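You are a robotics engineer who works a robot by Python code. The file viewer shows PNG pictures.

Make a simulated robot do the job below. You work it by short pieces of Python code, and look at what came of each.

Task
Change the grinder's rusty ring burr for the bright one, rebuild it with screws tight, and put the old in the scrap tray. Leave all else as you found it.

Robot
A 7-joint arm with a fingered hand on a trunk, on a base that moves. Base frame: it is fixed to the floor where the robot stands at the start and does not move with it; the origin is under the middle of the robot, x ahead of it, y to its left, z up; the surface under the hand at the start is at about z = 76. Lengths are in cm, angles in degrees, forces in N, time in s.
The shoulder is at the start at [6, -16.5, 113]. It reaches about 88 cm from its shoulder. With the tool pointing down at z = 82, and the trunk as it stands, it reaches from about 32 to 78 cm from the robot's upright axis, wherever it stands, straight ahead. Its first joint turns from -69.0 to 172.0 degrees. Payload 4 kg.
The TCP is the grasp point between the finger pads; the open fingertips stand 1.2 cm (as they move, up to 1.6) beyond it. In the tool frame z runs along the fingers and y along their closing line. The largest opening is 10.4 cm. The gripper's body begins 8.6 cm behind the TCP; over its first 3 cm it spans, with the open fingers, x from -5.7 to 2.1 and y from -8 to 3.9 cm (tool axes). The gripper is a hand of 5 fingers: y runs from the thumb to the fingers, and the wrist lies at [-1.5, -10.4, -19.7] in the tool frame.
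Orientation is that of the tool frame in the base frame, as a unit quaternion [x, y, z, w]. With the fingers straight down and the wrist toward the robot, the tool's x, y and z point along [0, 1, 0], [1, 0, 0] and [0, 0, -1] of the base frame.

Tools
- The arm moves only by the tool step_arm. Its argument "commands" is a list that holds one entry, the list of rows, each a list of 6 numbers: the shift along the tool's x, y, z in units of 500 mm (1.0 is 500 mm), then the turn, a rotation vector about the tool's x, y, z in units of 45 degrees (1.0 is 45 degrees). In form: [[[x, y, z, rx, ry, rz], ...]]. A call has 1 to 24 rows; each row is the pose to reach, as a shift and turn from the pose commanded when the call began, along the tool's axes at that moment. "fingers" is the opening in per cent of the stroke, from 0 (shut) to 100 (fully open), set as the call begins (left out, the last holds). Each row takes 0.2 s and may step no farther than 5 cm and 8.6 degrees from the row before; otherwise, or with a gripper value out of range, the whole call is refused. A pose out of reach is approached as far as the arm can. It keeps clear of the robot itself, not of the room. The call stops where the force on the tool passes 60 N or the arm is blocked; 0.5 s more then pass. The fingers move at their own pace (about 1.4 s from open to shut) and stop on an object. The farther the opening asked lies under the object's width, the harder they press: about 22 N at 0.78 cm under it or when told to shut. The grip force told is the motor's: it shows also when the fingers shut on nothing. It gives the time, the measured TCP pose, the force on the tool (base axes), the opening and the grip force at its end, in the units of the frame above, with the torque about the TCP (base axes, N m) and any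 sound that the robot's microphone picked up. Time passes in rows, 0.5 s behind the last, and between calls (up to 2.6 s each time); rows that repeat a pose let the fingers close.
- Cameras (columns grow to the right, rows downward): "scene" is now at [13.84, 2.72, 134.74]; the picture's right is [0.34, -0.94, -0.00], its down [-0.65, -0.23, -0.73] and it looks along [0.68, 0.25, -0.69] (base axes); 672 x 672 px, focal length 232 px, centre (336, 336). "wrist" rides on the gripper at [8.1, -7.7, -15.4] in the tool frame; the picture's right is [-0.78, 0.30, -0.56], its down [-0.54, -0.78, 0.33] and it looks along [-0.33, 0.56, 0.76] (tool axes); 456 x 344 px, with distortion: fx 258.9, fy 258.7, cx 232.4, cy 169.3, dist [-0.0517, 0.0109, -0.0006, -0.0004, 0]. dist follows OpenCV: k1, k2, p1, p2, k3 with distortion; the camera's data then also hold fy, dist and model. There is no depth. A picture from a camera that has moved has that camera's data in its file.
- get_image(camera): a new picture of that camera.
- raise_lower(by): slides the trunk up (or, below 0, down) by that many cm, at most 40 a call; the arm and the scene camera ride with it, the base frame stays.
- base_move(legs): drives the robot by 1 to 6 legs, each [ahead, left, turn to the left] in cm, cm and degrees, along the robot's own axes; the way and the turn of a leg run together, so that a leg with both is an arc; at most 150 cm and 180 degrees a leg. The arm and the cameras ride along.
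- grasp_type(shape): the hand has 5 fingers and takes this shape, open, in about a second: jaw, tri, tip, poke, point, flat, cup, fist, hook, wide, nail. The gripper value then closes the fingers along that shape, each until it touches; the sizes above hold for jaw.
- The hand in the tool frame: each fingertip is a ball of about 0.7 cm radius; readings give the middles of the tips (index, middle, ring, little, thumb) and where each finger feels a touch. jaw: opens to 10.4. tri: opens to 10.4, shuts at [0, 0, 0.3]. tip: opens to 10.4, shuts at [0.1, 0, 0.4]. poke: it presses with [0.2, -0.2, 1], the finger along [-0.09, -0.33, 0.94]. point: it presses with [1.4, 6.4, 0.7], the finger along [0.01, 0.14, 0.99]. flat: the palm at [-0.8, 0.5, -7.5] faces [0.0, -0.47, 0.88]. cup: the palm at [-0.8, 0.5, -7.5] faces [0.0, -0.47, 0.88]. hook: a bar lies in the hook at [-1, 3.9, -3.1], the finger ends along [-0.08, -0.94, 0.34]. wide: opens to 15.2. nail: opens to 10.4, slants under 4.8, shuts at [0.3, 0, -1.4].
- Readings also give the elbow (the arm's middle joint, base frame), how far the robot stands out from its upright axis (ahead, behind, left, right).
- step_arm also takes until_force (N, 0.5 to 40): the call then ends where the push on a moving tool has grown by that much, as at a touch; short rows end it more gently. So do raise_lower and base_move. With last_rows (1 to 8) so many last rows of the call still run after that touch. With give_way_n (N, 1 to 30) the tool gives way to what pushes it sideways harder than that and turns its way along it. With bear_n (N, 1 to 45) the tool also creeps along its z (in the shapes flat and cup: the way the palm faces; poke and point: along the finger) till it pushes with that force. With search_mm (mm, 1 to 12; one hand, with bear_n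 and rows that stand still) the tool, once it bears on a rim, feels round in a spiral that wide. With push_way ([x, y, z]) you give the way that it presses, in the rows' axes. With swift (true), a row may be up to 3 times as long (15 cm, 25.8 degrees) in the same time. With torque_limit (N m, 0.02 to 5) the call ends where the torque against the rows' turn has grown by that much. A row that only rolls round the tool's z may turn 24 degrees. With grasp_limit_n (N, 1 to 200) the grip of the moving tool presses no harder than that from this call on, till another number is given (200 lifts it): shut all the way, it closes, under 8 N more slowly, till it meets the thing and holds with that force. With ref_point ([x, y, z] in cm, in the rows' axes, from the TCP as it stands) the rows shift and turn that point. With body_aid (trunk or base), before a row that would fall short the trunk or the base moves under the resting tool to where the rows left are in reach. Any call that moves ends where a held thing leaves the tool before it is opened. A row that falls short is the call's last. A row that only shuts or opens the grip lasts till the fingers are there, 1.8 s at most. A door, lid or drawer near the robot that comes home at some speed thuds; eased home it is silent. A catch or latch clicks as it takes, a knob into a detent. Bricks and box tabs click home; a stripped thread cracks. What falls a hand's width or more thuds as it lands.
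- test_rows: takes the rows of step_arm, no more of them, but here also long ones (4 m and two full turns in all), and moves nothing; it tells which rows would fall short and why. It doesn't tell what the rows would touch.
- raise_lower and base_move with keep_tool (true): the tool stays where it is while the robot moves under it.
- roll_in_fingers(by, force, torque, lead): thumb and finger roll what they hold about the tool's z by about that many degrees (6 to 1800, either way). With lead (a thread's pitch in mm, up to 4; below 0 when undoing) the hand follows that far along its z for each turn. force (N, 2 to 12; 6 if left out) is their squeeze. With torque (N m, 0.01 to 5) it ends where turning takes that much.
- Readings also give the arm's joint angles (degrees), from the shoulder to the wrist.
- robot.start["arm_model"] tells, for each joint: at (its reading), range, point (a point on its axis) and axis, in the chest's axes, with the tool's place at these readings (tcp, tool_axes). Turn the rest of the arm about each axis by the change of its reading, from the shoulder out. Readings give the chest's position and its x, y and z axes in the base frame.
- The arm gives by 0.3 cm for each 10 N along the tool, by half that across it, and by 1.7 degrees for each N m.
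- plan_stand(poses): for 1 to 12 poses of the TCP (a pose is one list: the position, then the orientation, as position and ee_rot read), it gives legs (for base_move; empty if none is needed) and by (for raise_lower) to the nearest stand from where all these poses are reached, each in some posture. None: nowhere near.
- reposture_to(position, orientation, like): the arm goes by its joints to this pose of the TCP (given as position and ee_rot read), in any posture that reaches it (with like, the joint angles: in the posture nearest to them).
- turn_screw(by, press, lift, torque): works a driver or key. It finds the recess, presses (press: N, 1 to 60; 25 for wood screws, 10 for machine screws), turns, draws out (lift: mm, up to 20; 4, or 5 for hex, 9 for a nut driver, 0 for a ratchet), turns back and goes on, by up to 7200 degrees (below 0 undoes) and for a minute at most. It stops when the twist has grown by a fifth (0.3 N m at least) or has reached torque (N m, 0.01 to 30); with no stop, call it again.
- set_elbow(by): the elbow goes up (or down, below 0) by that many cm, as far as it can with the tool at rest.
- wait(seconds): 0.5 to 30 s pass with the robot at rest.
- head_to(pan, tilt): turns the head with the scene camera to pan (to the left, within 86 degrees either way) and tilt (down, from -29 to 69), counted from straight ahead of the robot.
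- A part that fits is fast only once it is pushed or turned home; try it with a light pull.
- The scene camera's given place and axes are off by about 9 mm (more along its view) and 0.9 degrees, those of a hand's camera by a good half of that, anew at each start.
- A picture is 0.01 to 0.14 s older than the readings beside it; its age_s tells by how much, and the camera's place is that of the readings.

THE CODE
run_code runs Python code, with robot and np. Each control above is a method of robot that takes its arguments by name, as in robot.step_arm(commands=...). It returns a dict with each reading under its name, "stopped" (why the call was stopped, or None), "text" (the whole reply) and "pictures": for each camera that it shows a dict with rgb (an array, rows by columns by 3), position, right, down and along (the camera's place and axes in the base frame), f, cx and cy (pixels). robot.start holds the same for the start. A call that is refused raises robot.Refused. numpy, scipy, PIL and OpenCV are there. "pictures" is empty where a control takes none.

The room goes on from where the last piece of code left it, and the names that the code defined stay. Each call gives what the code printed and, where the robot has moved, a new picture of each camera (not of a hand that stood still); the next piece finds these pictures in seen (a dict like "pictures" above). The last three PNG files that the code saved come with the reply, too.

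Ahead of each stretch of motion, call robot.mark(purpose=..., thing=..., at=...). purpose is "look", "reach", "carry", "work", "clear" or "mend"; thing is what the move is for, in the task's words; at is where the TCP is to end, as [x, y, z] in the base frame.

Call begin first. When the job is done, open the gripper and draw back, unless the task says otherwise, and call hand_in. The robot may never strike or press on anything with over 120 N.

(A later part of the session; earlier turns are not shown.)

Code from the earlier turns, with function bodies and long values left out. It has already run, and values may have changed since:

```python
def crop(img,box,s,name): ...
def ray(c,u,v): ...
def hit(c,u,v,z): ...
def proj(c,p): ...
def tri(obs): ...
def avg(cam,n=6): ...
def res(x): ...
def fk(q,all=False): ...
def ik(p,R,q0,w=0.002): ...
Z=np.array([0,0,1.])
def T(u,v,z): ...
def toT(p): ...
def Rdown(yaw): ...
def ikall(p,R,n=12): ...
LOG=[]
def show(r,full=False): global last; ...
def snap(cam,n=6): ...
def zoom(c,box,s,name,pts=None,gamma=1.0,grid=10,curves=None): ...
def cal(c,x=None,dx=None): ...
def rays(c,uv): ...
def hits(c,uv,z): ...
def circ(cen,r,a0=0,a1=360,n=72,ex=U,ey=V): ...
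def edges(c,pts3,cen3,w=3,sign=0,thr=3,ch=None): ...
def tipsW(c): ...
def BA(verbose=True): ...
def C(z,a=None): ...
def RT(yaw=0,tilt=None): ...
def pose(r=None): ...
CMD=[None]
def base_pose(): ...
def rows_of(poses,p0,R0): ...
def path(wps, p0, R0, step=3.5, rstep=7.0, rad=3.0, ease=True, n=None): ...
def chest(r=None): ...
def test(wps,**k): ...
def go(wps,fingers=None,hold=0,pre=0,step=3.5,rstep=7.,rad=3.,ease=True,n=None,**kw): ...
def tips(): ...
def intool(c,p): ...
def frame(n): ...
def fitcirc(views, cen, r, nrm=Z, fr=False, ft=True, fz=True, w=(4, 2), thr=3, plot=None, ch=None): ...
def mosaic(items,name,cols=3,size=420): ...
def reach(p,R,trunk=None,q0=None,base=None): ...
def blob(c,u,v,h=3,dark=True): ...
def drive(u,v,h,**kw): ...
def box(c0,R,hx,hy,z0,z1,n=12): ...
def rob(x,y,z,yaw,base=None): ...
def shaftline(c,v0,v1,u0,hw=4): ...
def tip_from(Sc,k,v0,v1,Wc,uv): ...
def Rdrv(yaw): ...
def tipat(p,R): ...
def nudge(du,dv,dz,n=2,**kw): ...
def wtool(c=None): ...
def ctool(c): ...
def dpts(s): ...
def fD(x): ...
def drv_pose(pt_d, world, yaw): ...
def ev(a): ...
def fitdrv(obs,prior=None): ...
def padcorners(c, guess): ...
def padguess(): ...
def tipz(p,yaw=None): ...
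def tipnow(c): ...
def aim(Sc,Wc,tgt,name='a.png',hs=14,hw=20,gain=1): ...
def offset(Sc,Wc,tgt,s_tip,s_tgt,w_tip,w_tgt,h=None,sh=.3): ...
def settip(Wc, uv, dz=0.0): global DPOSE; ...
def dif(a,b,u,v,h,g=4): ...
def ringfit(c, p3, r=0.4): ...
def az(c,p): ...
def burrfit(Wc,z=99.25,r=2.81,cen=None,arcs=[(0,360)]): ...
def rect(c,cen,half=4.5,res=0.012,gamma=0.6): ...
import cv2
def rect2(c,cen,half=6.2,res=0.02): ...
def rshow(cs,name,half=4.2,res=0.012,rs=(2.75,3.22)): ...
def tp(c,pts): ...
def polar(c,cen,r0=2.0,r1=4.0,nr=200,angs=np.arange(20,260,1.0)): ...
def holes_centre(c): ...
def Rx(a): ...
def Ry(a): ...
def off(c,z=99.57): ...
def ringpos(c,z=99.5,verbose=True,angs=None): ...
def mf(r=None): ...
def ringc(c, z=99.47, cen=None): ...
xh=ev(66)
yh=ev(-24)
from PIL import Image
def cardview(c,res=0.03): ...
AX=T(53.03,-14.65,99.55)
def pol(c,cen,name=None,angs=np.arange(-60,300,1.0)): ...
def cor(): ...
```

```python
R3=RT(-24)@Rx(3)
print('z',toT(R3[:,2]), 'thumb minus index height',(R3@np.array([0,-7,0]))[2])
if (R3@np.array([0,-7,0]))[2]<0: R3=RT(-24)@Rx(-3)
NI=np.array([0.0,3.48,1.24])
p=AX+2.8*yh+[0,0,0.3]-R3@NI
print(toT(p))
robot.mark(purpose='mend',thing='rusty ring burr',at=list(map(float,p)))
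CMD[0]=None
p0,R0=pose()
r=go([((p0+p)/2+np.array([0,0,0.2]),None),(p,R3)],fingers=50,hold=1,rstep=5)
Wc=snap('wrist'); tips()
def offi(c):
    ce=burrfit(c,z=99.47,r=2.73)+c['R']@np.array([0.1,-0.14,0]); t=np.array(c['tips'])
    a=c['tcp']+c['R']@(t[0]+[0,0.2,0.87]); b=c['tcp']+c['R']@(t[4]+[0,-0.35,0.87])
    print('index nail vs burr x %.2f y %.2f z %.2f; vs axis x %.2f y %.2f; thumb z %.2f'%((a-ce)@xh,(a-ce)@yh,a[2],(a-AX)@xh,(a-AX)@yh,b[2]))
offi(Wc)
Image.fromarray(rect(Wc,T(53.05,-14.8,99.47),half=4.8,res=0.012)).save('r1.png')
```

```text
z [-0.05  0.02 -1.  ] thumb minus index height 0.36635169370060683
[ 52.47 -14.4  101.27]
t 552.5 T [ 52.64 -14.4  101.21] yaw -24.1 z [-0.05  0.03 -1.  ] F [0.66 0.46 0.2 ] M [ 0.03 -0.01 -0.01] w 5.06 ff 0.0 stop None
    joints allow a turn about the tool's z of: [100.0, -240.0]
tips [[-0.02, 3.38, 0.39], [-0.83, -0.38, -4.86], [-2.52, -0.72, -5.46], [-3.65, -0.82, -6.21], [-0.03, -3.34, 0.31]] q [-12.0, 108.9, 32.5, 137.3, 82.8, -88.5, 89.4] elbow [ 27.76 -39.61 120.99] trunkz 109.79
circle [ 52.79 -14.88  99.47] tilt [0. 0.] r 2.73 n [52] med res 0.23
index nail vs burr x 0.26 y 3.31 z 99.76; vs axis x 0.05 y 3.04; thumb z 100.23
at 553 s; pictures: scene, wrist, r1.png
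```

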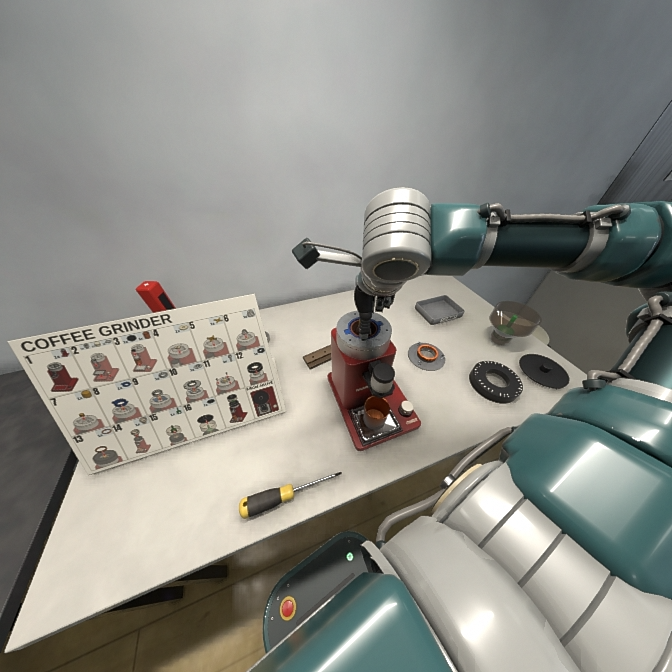

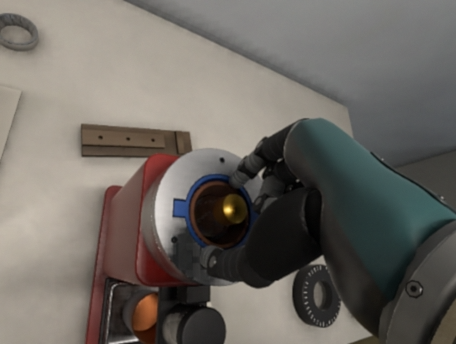

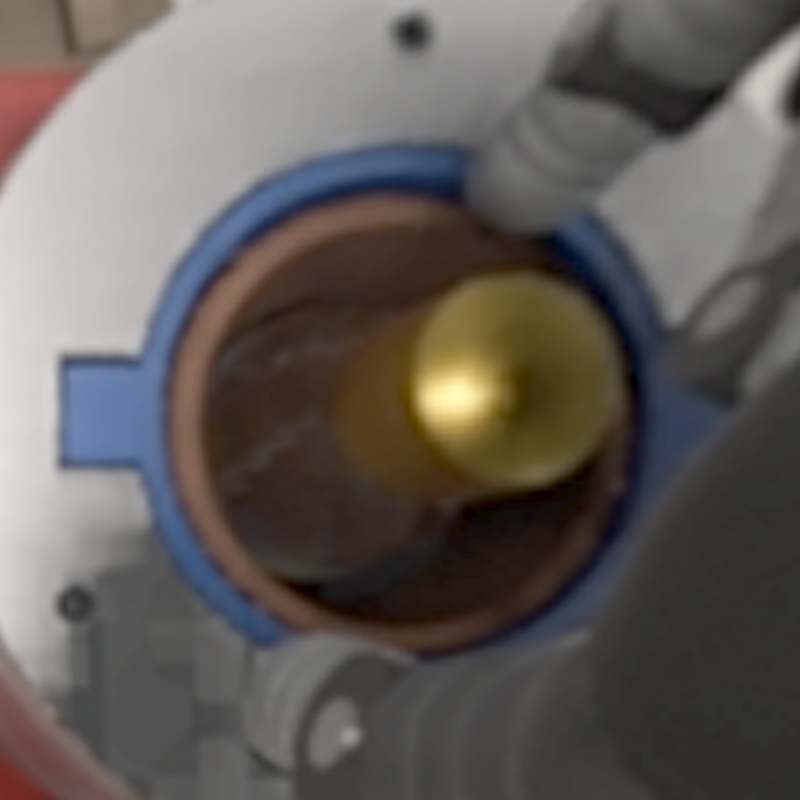

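```python
p,R=base_pose(); pw=list(R.T@[0,0,-1])
robot.mark(purpose='work',thing='rusty ring burr',at=list(map(float,p-0.8*yh+[0,0,-0.4])))
r=go([(p-0.28*yh-0.18*xh+[0,0,-0.05],R),(p-0.3*yh-0.18*xh+[0,0,-0.3],R)],n=3,hold=3,bear_n=6,push_way=pw,rad=0.05); mf(r)
Wc=snap('wrist',3); offi(Wc)
p,R=pose()
r=go([(p-0.55*yh,R)],n=4,hold=3,bear_n=6,push_way=pw); mf(r)
Wc=snap('wrist',3); offi(Wc); tips()
Image.fromarray(rect(Wc,T(53.05,-14.8,99.47),half=4.8,res=0.012)).save('r1.png')
```

```text
t 554.2 T [ 52.34 -14.33 100.57] yaw -24.2 z [-0.05  0.03 -1.  ] F [ 0.16 -1.29  6.6 ] M [0.1  0.22 0.  ] w 5.24 ff 0.0 stop None
    mean force: [0.98, 0.04, 7.0]
    touch: [[-0.09, 3.66, 1.03], -, -, -, [0.43, -3.8, 1.27]]
    joints allow a turn about the tool's z of: [100.0, -250.0]
mean force x 0.0 y 1.0 z 7.0
circle [ 53.   -14.84  99.47] tilt [0. 0.] r 2.73 n [60] med res 0.42
index nail vs burr x -0.00 y 2.88 z 99.22; vs axis x -0.08 y 2.79; thumb z 99.59
t 556.4 T [ 52.12 -14.21 100.58] yaw -24.2 z [-0.04  0.03 -1.  ] F [ 5.66 -3.23  6.8 ] M [ 0.01 -0.06  0.  ] w 5.63 ff 0.1 stop None
    mean force: [5.66, -0.39, 6.12]
    touch: [[-0.27, 3.72, 1.05], -, -, -, [0.27, -3.89, 1.17]]
    joints allow a turn about the tool's z of: [100.0, -250.0]
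mean force x -0.5 y 5.6 z 6.1
circle [ 53.06 -14.82  99.47] tilt [0. 0.] r 2.73 n [59] med res 0.39
index nail vs burr x 0.07 y 2.64 z 99.15; vs axis x 0.02 y 2.59; thumb z 99.58
tips [[-0.01, 3.47, 0.38], [-0.83, -0.38, -4.86], [-2.51, -0.84, -5.44], [-3.55, -0.84, -6.29], [-0.03, -3.34, 0.31]] q [-11.9, 108.4, 31.9, 138.9, 81.9, -88.7, 90.9] elbow [ 27.67 -39.7  120.86] trunkz 109.6
at 557 s; pictures: scene, wrist, r1.png
```

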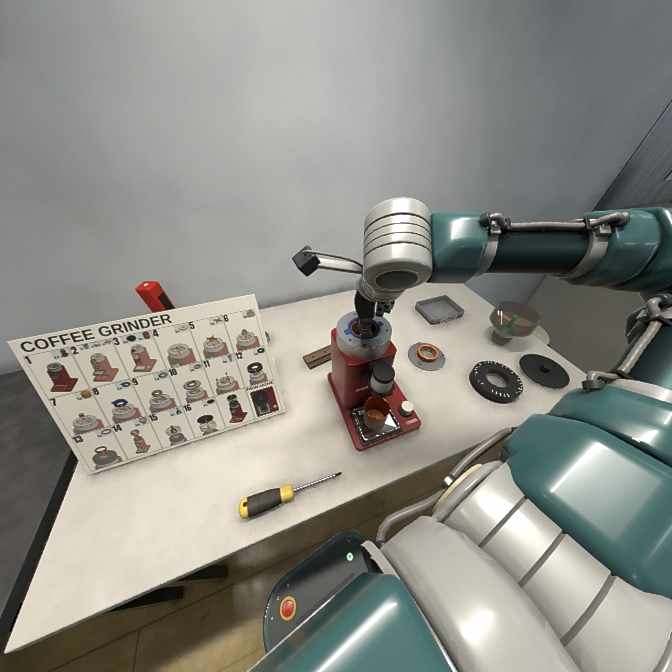

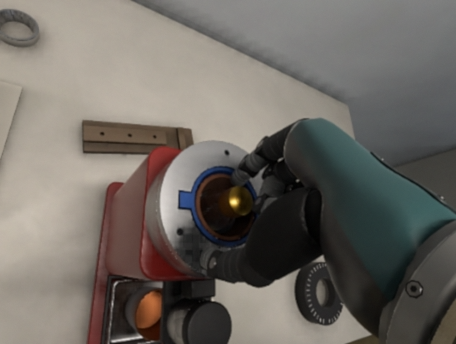

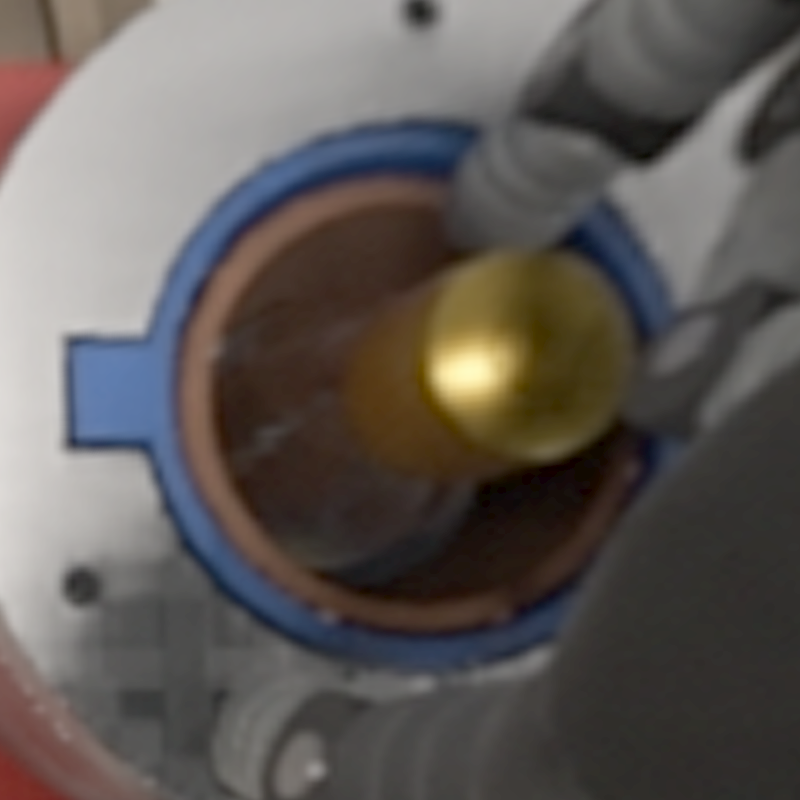

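```python
p,R=pose(); PH=p.copy()
robot.mark(purpose='work',thing='rusty ring burr',at=list(map(float,p+[0,0,0.8])))
r=go([(p+[0,0,1.1],R)],n=5,hold=2); mf(r)
Wc=snap('wrist',3); offi(Wc); tips()
zoom(Wc,(150,140,280,270),7,'z1.png',gamma=0.7,grid=20)
```

```text
t 558.2 T [ 52.02 -14.35 101.44] yaw -24.2 z [-0.04  0.03 -1.  ] F [ 7.04 -4.77  1.1 ] M [-0.06 -0.08  0.01] w 5.36 ff 0.1 stop None
    mean force: [7.96, -0.16, 0.49]
    touch: [[-0.17, 3.56, 1.12], -, -, -, -]
    joints allow a turn about the tool's z of: [100.0, -250.0]
mean force x -0.3 y 8.0 z 0.5
circle [ 53.25 -15.03  99.47] tilt [0. 0.] r 2.73 n [41] med res 0.19
index nail vs burr x 0.07 y 2.24 z 99.97; vs axis x -0.09 y 2.46; thumb z 100.47
tips [[0.05, 3.38, 0.42], [-0.83, -0.38, -4.86], [-2.51, -0.84, -5.44], [-3.55, -0.84, -6.29], [-0.04, -3.53, 0.29]] q [-10.9, 108.9, 32.5, 138.4, 83.3, -89.3, 90.3] elbow [ 27.59 -39.68 121.31] trunkz 109.86
at 558 s; pictures: scene, wrist, z1.png
```

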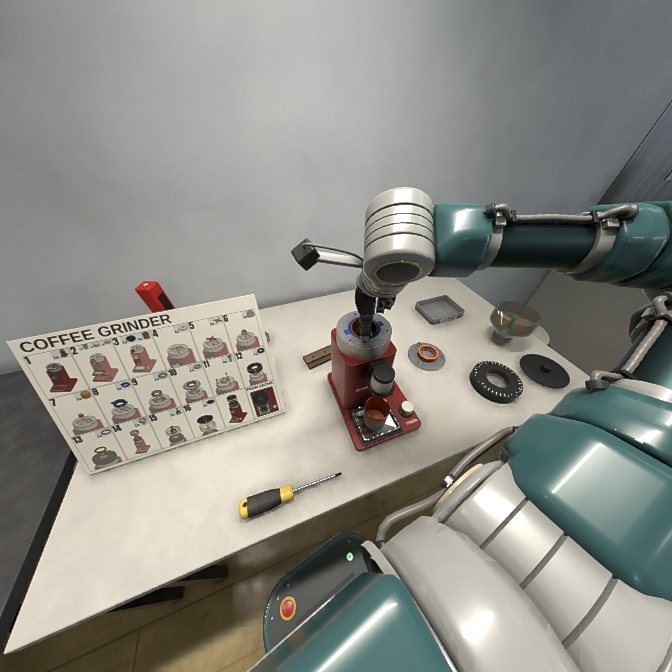

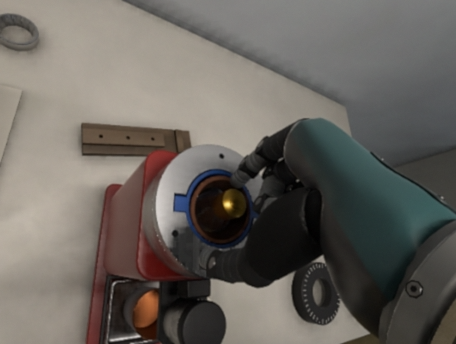

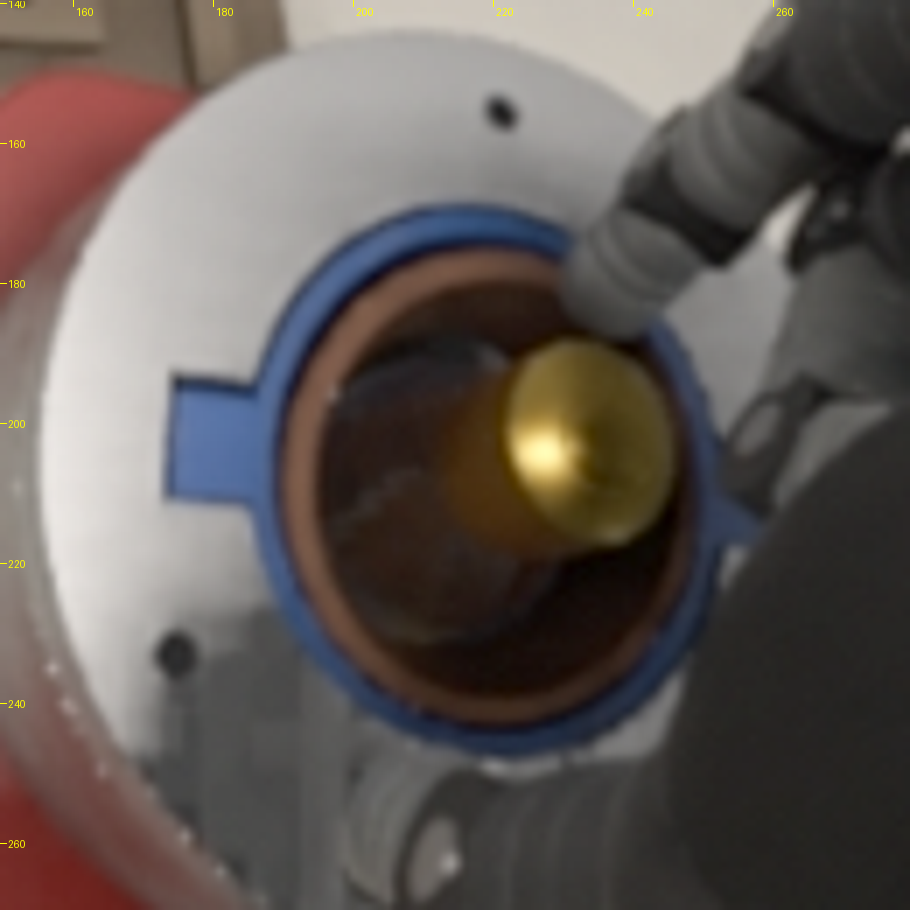

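```python
p,R=base_pose()
r=go([(p+[0,0,0.6],R)],n=3,hold=3); mf(r)
Wc=snap('wrist',3); tips()
def bt(c,cen,nrm=None,r=2.73,plot=None):
    return fitcirc([(c,[(0,360)],-1)],cen,r,nrm=Z if nrm is None else nrm,ft=True,fz=True,ch=[1,0,-1],w=(4,2,1.5),plot=plot)
n0=np.array(Z)*np.cos(0.2)-yh*np.sin(0.2)
ce,nb,_=bt(Wc,T(52.9,-14.8,100.1),n0,plot='m.png')
zoom(Wc,(150,140,280,270),7,'z1.png',gamma=0.7,grid=20)
```

```text
t 559.5 T [ 52.06 -14.39 102.06] yaw -24.2 z [-0.04  0.02 -1.  ] F [ 8.01 -2.24  1.1 ] M [-0.07 -0.1  -0.02] w 5.2 ff 0.1 stop None
    mean force: [7.34, -1.01, 0.87]
    touch: [[-0.19, 3.38, 1.12], -, -, -, -]
    joints allow a turn about the tool's z of: [100.0, -250.0]
mean force x -1.2 y 7.3 z 0.9
tips [[0.02, 3.2, 0.36], [-0.83, -0.38, -4.86], [-2.51, -0.84, -5.44], [-3.55, -0.84, -6.29], [-0.04, -3.53, 0.29]] q [-10.2, 109.3, 33.1, 137.9, 84.5, -89.7, 89.7] elbow [ 27.13 -39.7  121.56] trunkz 109.86
circle [ 52.75 -14.41 100.34] tilt [-9.1  6.6] r 2.73 n [81] med res 0.20
at 560 s; pictures: scene, wrist, m.png, z1.png
```

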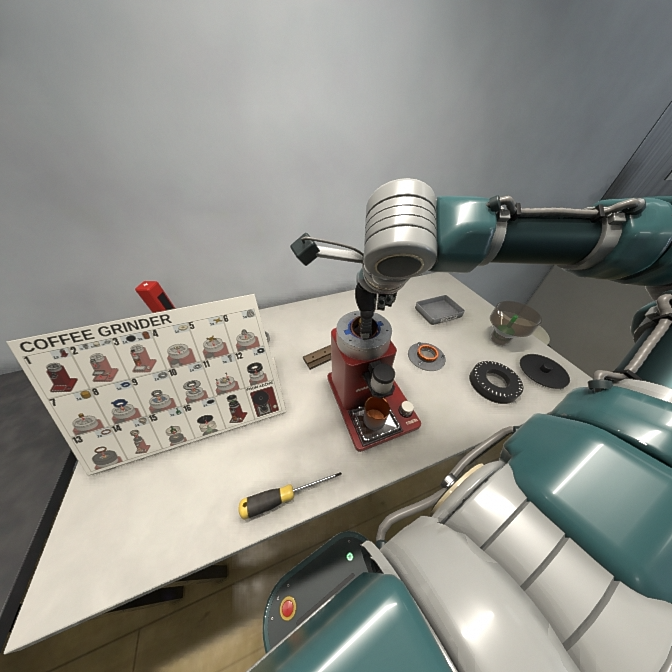

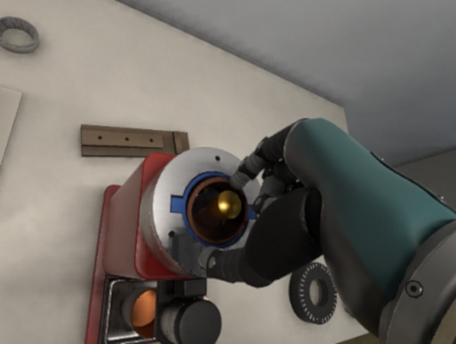

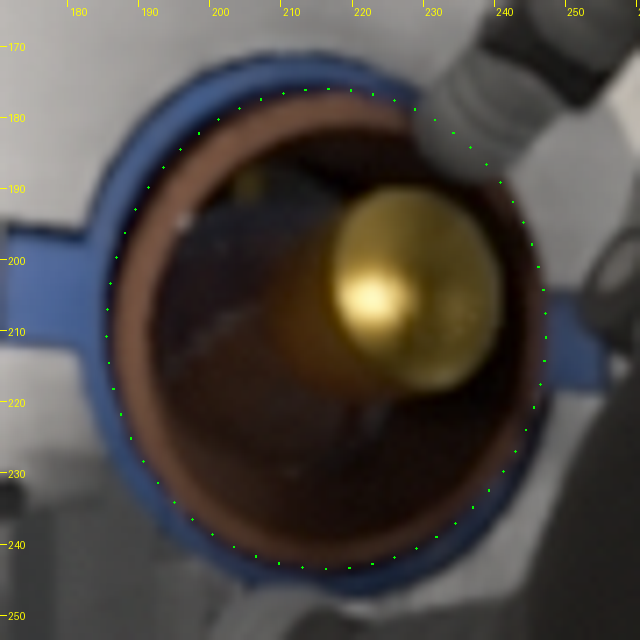

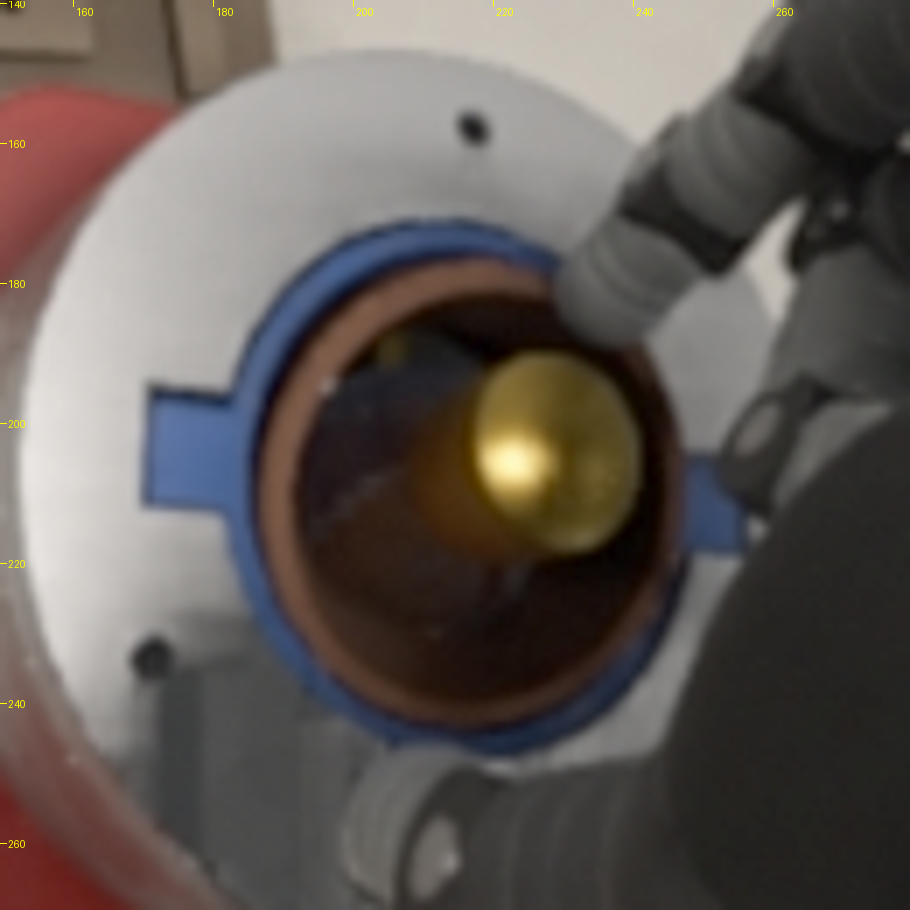

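```python
p,R=base_pose()
r=go([(p+[0,0,0.6]-0.1*yh-0.05*xh,R)],n=3,hold=3); mf(r)
Wc=snap('wrist',3); tips()
n0=np.array(Z)*np.cos(0.33)-yh*np.sin(0.33)
ce,nb,_=bt(Wc,T(52.7,-14.5,100.5),n0,plot='m.png')
zoom(Wc,(145,145,275,275),7,'z1.png',gamma=0.7,grid=20)
```

```text
t 561.3 T [ 51.79 -14.11 102.44] yaw -24.1 z [-0.05  0.03 -1.  ] F [-0.49  0.12 -0.1 ] M [ 0.01 -0.04  0.01] w 5.07 ff 0.1 stop None
    mean force: [0.55, -0.17, 0.17]
    joints allow a turn about the tool's z of: [100.0, -240.0]
mean force x -0.2 y 0.5 z 0.2
tips [[0.02, 3.2, 0.36], [-0.83, -0.38, -4.86], [-2.51, -0.84, -5.44], [-3.55, -0.84, -6.29], [0.0, -3.36, 0.33]] q [-9.6, 109.5, 33.5, 137.6, 85.9, -90.1, 89.2] elbow [ 27.41 -39.55 121.75] trunkz 109.78
circle [ 52.88 -14.41 100.09] tilt [ 0.2 -0.9] r 2.73 n [87] med res 0.09
at 561 s; pictures: scene, wrist, m.png, z1.png
```

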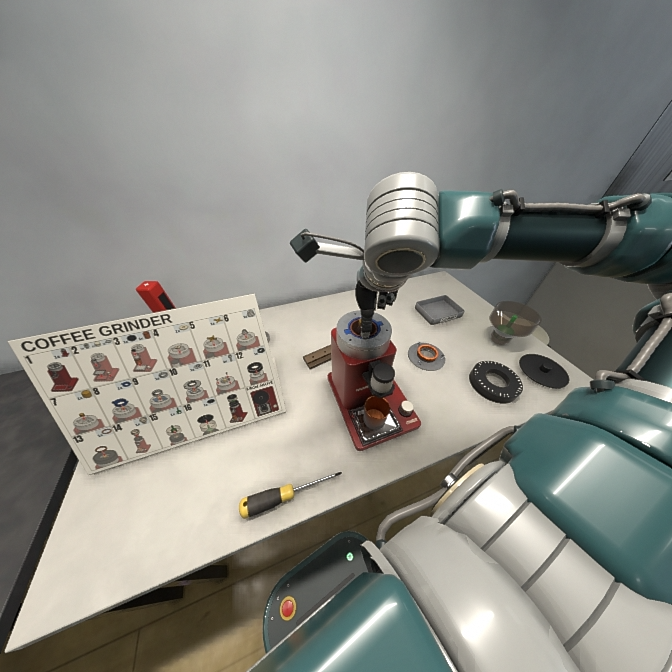

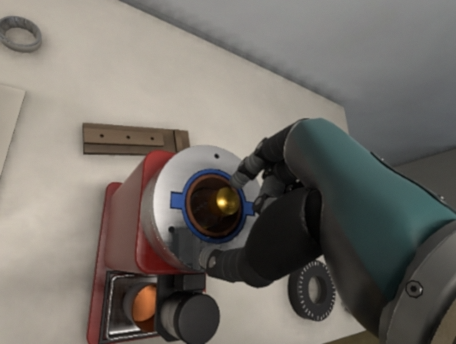

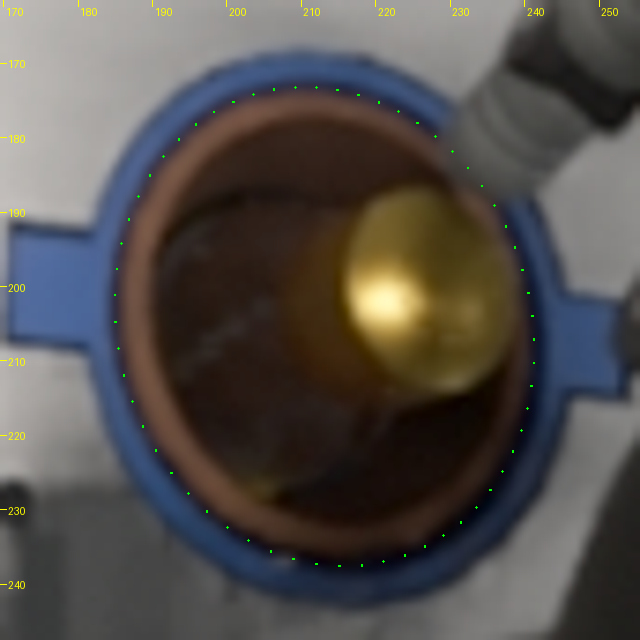

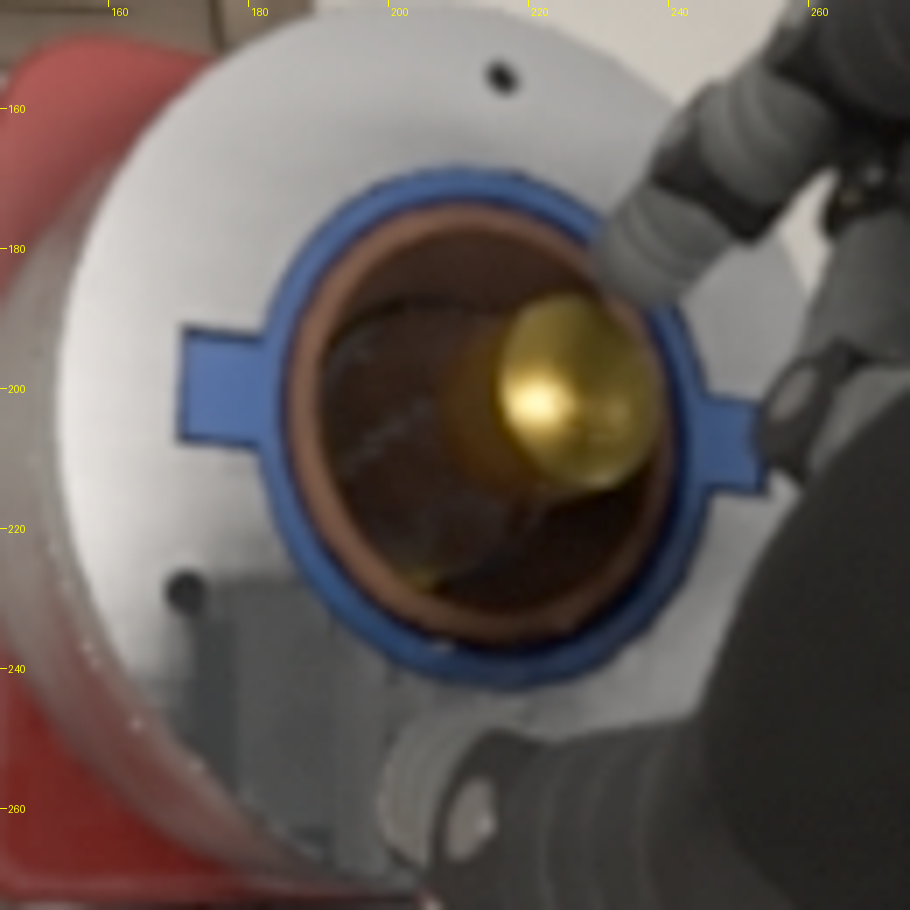

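```python
yh=ev(-38); xh=ev(52)
R3=RT(-38)@Rx(3.5)
p=AX+3.45*yh+[0,0,-0.05]-R3@NI
print(toT(p))
robot.mark(purpose='mend',thing='burr carrier with the rusty burr',at=list(map(float,p)))
CMD[0]=None
r=go([(p+[0,0,0.7],R3),(p+[0,0,0.15],R3)],rstep=5,rad=0.4)
pw=list(R3.T@[0,0,-1])
r=go([(p+[0,0,-0.1],R3)],n=1,hold=3,bear_n=5,push_way=pw); mf(r)
Wc=snap('wrist',3); offi(Wc)
p,R=pose()
r=go([(p-0.7*yh,R)],n=5,hold=3,bear_n=6,push_way=pw); mf(r)
Wc=snap('wrist',3); offi(Wc); tips()
Image.fromarray(rect(Wc,T(53.05,-14.8,99.47),half=4.8,res=0.012)).save('r1.png')
```

```text
[ 53.07 -14.68 100.95]
t 562.8 T [ 52.99 -14.8  101.15] yaw -38.1 z [-0.04  0.04 -1.  ] F [-0.64  0.52 -0.3 ] M [0.01 0.   0.03] w 5.18 ff 0.1 stop None
    joints allow a turn about the tool's z of: [90.0, -260.0]
t 563.9 T [ 53.02 -14.72 101.01] yaw -38.0 z [-0.04  0.03 -1.  ] F [-0.32  0.26  3.9 ] M [-0.1  -0.21  0.02] w 5.17 ff 0.1 stop None
    mean force: [-0.34, -0.26, 5.66]
    touch: [[0.29, 3.44, 1.22], -, -, -, -]
    joints allow a turn about the tool's z of: [90.0, -260.0]
mean force x -0.3 y -0.3 z 5.7
circle [ 53.16 -14.69  99.47] tilt [-0.  0.] r 2.73 n [60] med res 0.23
index nail vs burr x -0.17 y 3.47 z 99.59; vs axis x -0.01 y 3.46; thumb z 100.03
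t 565.8 T [ 52.44 -14.23 100.68] yaw -38.2 z [-0.04  0.03 -1.  ] F [ 0.28 -0.58  2.9 ] M [-0.02 -0.09  0.02] w 5.18 ff 0.1 stop None
    mean force: [0.7, 0.13, 2.4]
    touch: [[-0.21, 3.27, 1.09], -, -, -, -]
    joints allow a turn about the tool's z of: [90.0, -260.0]
mean force x 0.3 y 0.7 z 2.4
circle [ 52.97 -14.76  99.47] tilt [0. 0.] r 2.73 n [57] med res 0.30
index nail vs burr x -0.07 y 2.66 z 99.22; vs axis x -0.09 y 2.54; thumb z 99.73
tips [[-0.05, 3.14, 0.42], [-0.83, -0.38, -4.86], [-2.54, -0.79, -5.52], [-3.55, -0.84, -6.29], [-0.02, -3.52, 0.29]] q [-15.1, 116.8, 31.9, 136.7, 85.2, -90.2, 106.3] elbow [ 29.27 -37.6  125.04] trunkz 109.8
at 566 s; pictures: scene, wrist, r1.png
```

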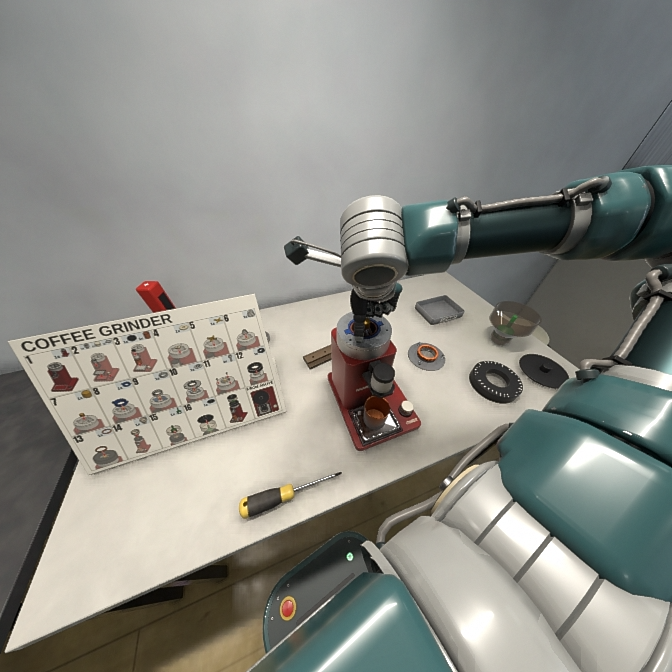

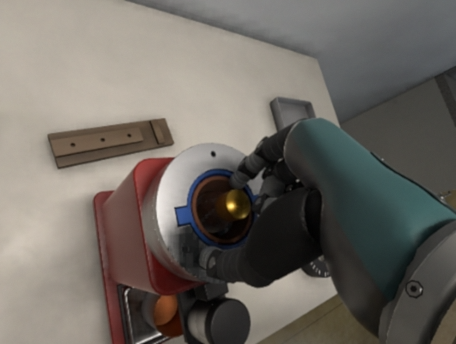

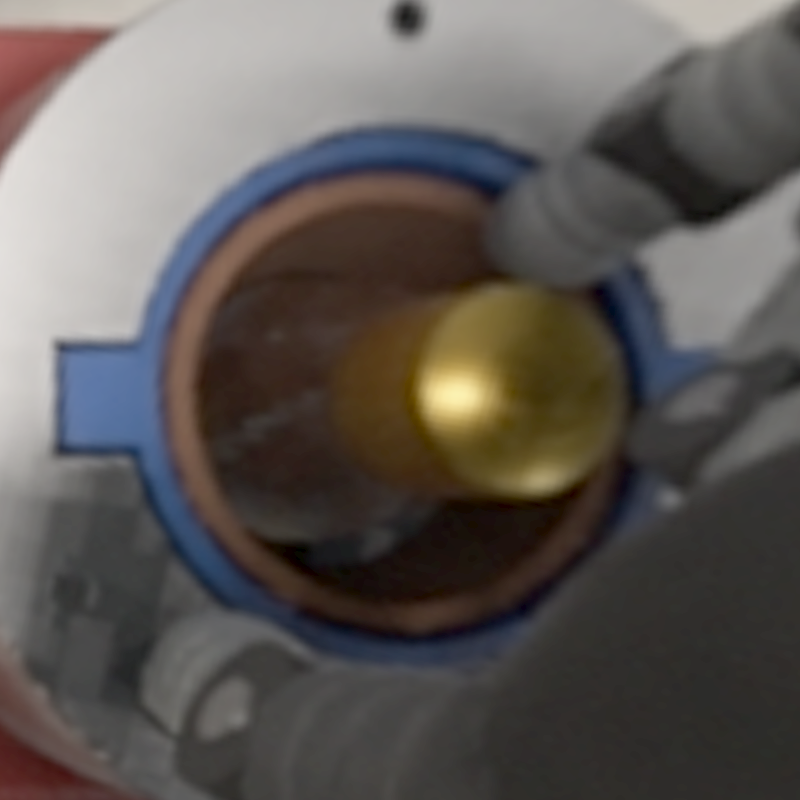

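```python
p,R=pose()
r=go([(p-0.3*yh+[0,0,-0.1],R3)],n=2,hold=2,bear_n=6,push_way=pw); mf(r)
p,R=pose()
# rows are relative to the commanded pose (about 0.25 lower, 0.15 farther in)
r=go([(p+0.3*yh+[0,0,0.1],R),(p+0.4*yh+[0,0,0.75],R),(p+1.0*yh+[0,0,0.75],R)],n=5,rad=0.2,ease=False)
Wc=snap('wrist',4); offi(Wc)
Image.fromarray(rect(Wc,T(53.05,-14.8,99.47),half=4.8,res=0.012)).save('r1.png')
```

```text
t 567.1 T [ 52.24 -14.01 100.56] yaw -38.1 z [-0.05  0.04 -1.  ] F [ 1.45 -0.68  3.4 ] M [0.06 0.12 0.01] w 5.31 ff 0.0 stop None
    mean force: [1.58, -0.21, 5.3]
    touch: [[-0.13, 3.61, 1.06], -, -, -, [0.42, -3.77, 1.22]]
    joints allow a turn about the tool's z of: [90.0, -260.0]
mean force x 0.1 y 1.6 z 5.3
t 569.0 T [ 52.92 -14.54 100.94] yaw -38.1 z [-0.05  0.04 -1.  ] F [-0.44 -0.23  0.5 ] M [-0.01  0.    0.01] w 5.13 ff 0.0 stop None
    touch: [[0.19, 3.46, 1.08], -, -, -, -]
    joints allow a turn about the tool's z of: [90.0, -260.0]
circle [ 52.97 -14.62  99.47] tilt [0. 0.] r 2.73 n [65] med res 0.25
index nail vs burr x -0.14 y 3.40 z 99.52; vs axis x -0.05 y 3.20; thumb z 99.98
at 569 s; pictures: scene, wrist, r1.png
```

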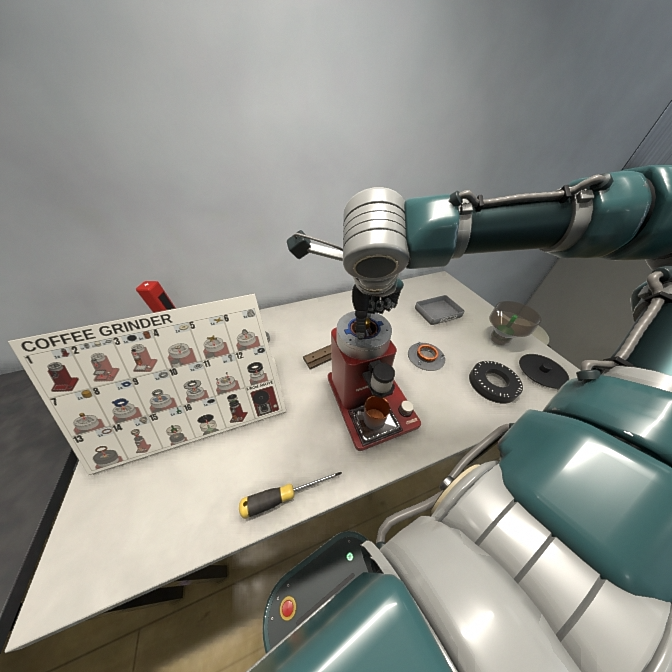

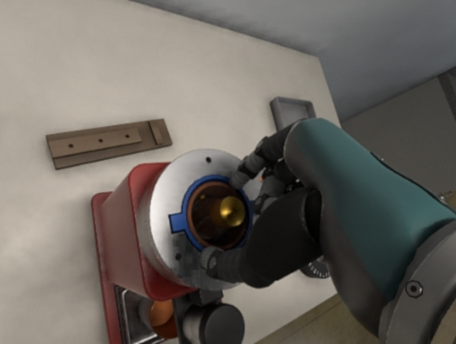

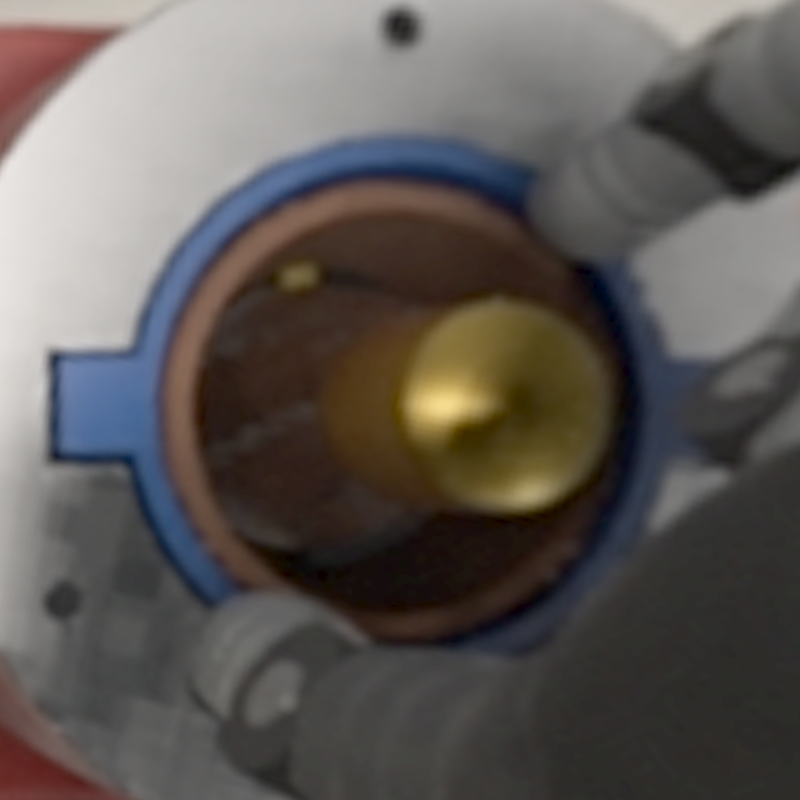

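```python
from scipy import ndimage as ndi
def aligned(c,res=0.012,half=5.2):
    im=rect(c,T(53.05,-14.8,99.47),half=half,res=res,gamma=1.0).astype(np.float32); n=im.shape[0]
    g=ndi.gaussian_filter(im.mean(2),5); out=[]
    for (u,v) in [(50.76,-10.9),(57.8,-15.0)]:
        cx=n/2-(v+14.8)/res; cy=n/2-(u-53.05)/res; w=45
        x0,y0=int(max(0,cx-w)),int(max(0,cy-w)); sub=g[y0:int(cy+w),x0:int(cx+w)]
        k=np.unravel_index(np.argmin(sub),sub.shape); Y,X=np.mgrid[:sub.shape[0],:sub.shape[1]]
        m=(np.hypot(Y-k[0],X-k[1])<22); thr=(sub[m].min()+np.percentile(sub[m],85))/2; wt=np.clip(thr-sub,0,None)*m
        out.append((x0+(wt*X).sum()/wt.sum()-cx,y0+(wt*Y).sum()/wt.sum()-cy))
    d=np.mean(out,0)
    M=np.float32([[1,0,-d[0]],[0,1,-d[1]]]); return cv2.warpAffine(im,M,(n,n)),np.array(out)*res
ws=[c for c in LOG if c['cam']=='wrist' and c['rd']['clock']>=551.5]
tiles=[]
for c in ws:
    im,o=aligned(c); print(c['rd']['clock'],o.round(2).tolist())
    n=im.shape[0]; t=((im[n//2-110:n//2+110,40:260]/255).clip(0,1)**0.7*255).astype(np.uint8).copy()
    t=cv2.resize(t,(352,352)); cv2.putText(t,str(c['rd']['clock']),(5,20),0,0.6,(255,255,0),2)
    for y in (88,176,264): cv2.line(t,(0,y),(352,y),(0,255,0),1)
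    for x in (72,176): cv2.line(t,(x,0),(x,352),(0,255,0),1)
    tiles.append(t)
while len(tiles)%4: tiles.append(tiles[-1]*0)
Image.fromarray(np.vstack([np.hstack(tiles[i:i+4]) for i in range(0,len(tiles),4)])).save('m.png')
```

```text
552.5 [[0.06, 0.16], [-0.05, 0.35]]
554.2 [[0.02, -0.01], [-0.07, 0.12]]
556.4 [[0.11, -0.05], [0.04, 0.08]]
558.2 [[-0.0, -0.06], [-0.08, 0.05]]
559.5 [[-0.01, 0.03], [-0.13, 0.16]]
561.3 [[0.04, 0.04], [-0.1, 0.19]]
563.9 [[-0.01, -0.0], [-0.1, 0.14]]
565.8 [[-0.05, 0.03], [-0.11, 0.16]]
569.0 [[-0.13, 0.12], [-0.19, 0.28]]
at 569 s; pictures: m.png
```

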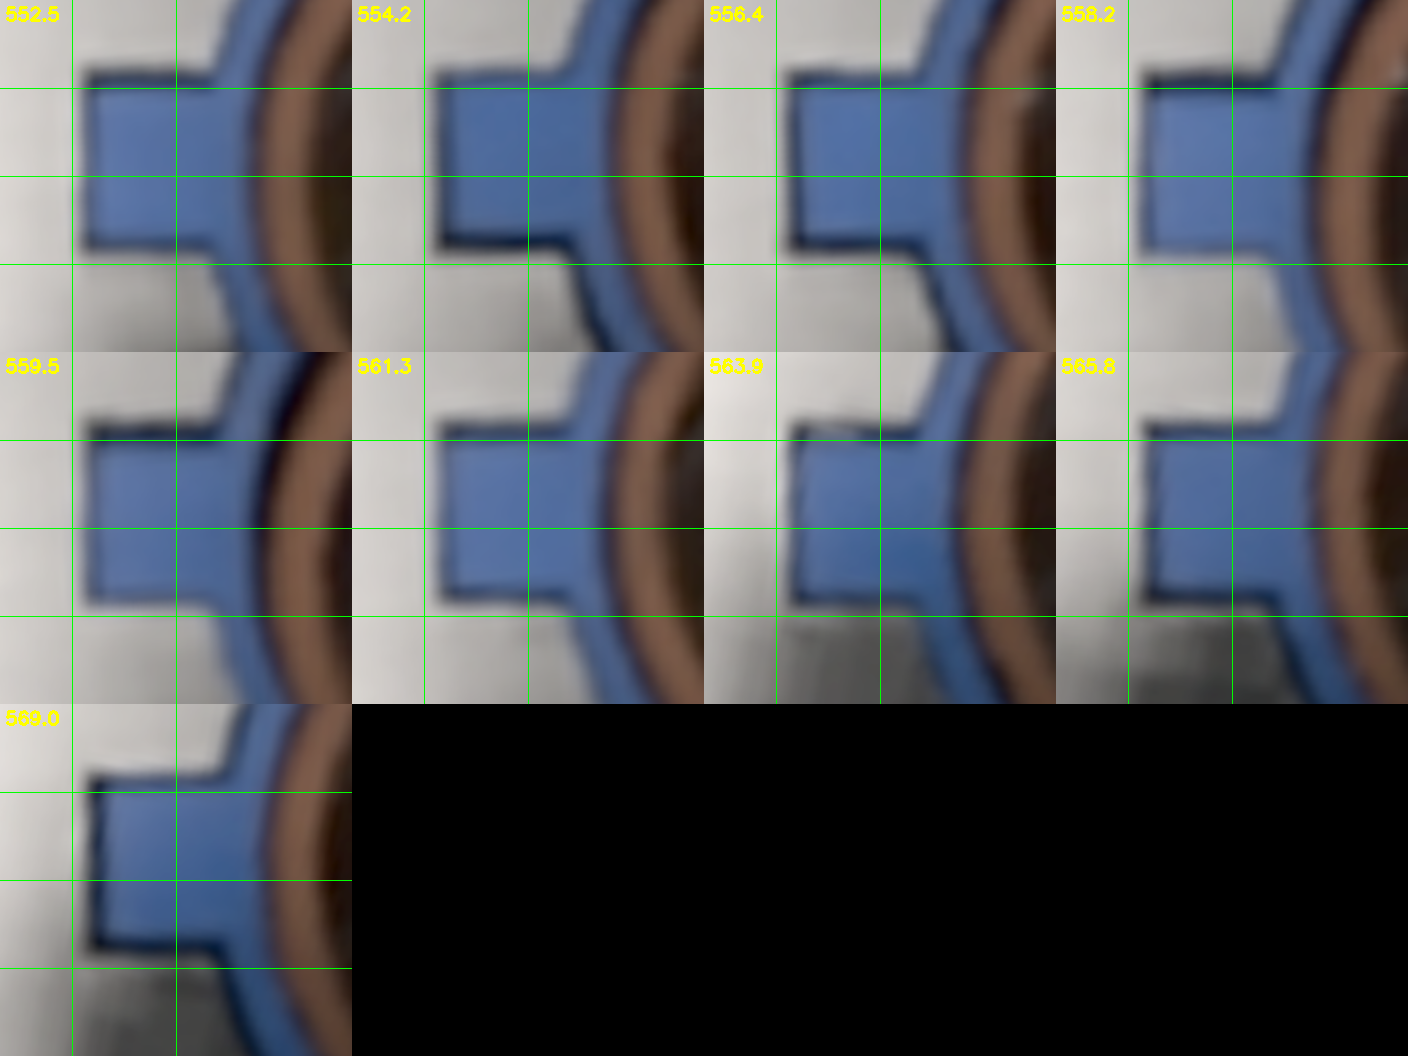

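```python
def rel(seq,hold=0,**kw):
    p,R=base_pose(); ps=[(p+a*yh+np.array([0,0,z]),R) for a,z in seq]; ps+=[ps[-1]]*hold
    r=show(robot.step_arm(commands=[rows_of(ps,p,R)],**kw))
    CMD[0]=None if (r['stopped'] or 'bear_n' in kw) else ps[-1]; return r
r=rel([(-0.35,0.1),(-0.6,-0.3),(-0.75,-0.6),(-0.95,-0.6),(-1.2,-0.6),(-1.35,-0.5),(-1.35,-0.2),(-1.35,0.05),(-1.35,0.1),(-1.1,0.15),(-0.8,0.35),(-0.3,0.5),(0.05,0.4)])
Wc=snap('wrist',4); offi(Wc)
def lug(cs,name='m.png'):
    tiles=[]
    for c in cs:
        im,o=aligned(c); n=im.shape[0]; t=((im/255).clip(0,1)**0.7*255).astype(np.uint8).copy(); cv2.putText(t,str(c['rd']['clock']),(5,20),0,0.6,(255,255,0),2); tiles.append(t[60:-60,20:-100])
    Image.fromarray(np.hstack(tiles)).save(name)
lug([ws[-1],Wc])
```

```text
t 572.4 T [ 53.02 -14.7  101.42] yaw -38.1 z [-0.05  0.04 -1.  ] F [-0.66 -0.46  0.3 ] M [0.02 0.02 0.  ] w 5.13 ff 0.0 stop None
    joints allow a turn about the tool's z of: [90.0, -260.0]
circle [ 52.97 -14.57  99.47] tilt [0. 0.] r 2.73 n [63] med res 0.18
index nail vs burr x -0.20 y 3.68 z 99.88; vs axis x -0.08 y 3.44; thumb z 100.46
at 572 s; pictures: scene, wrist, m.png
```

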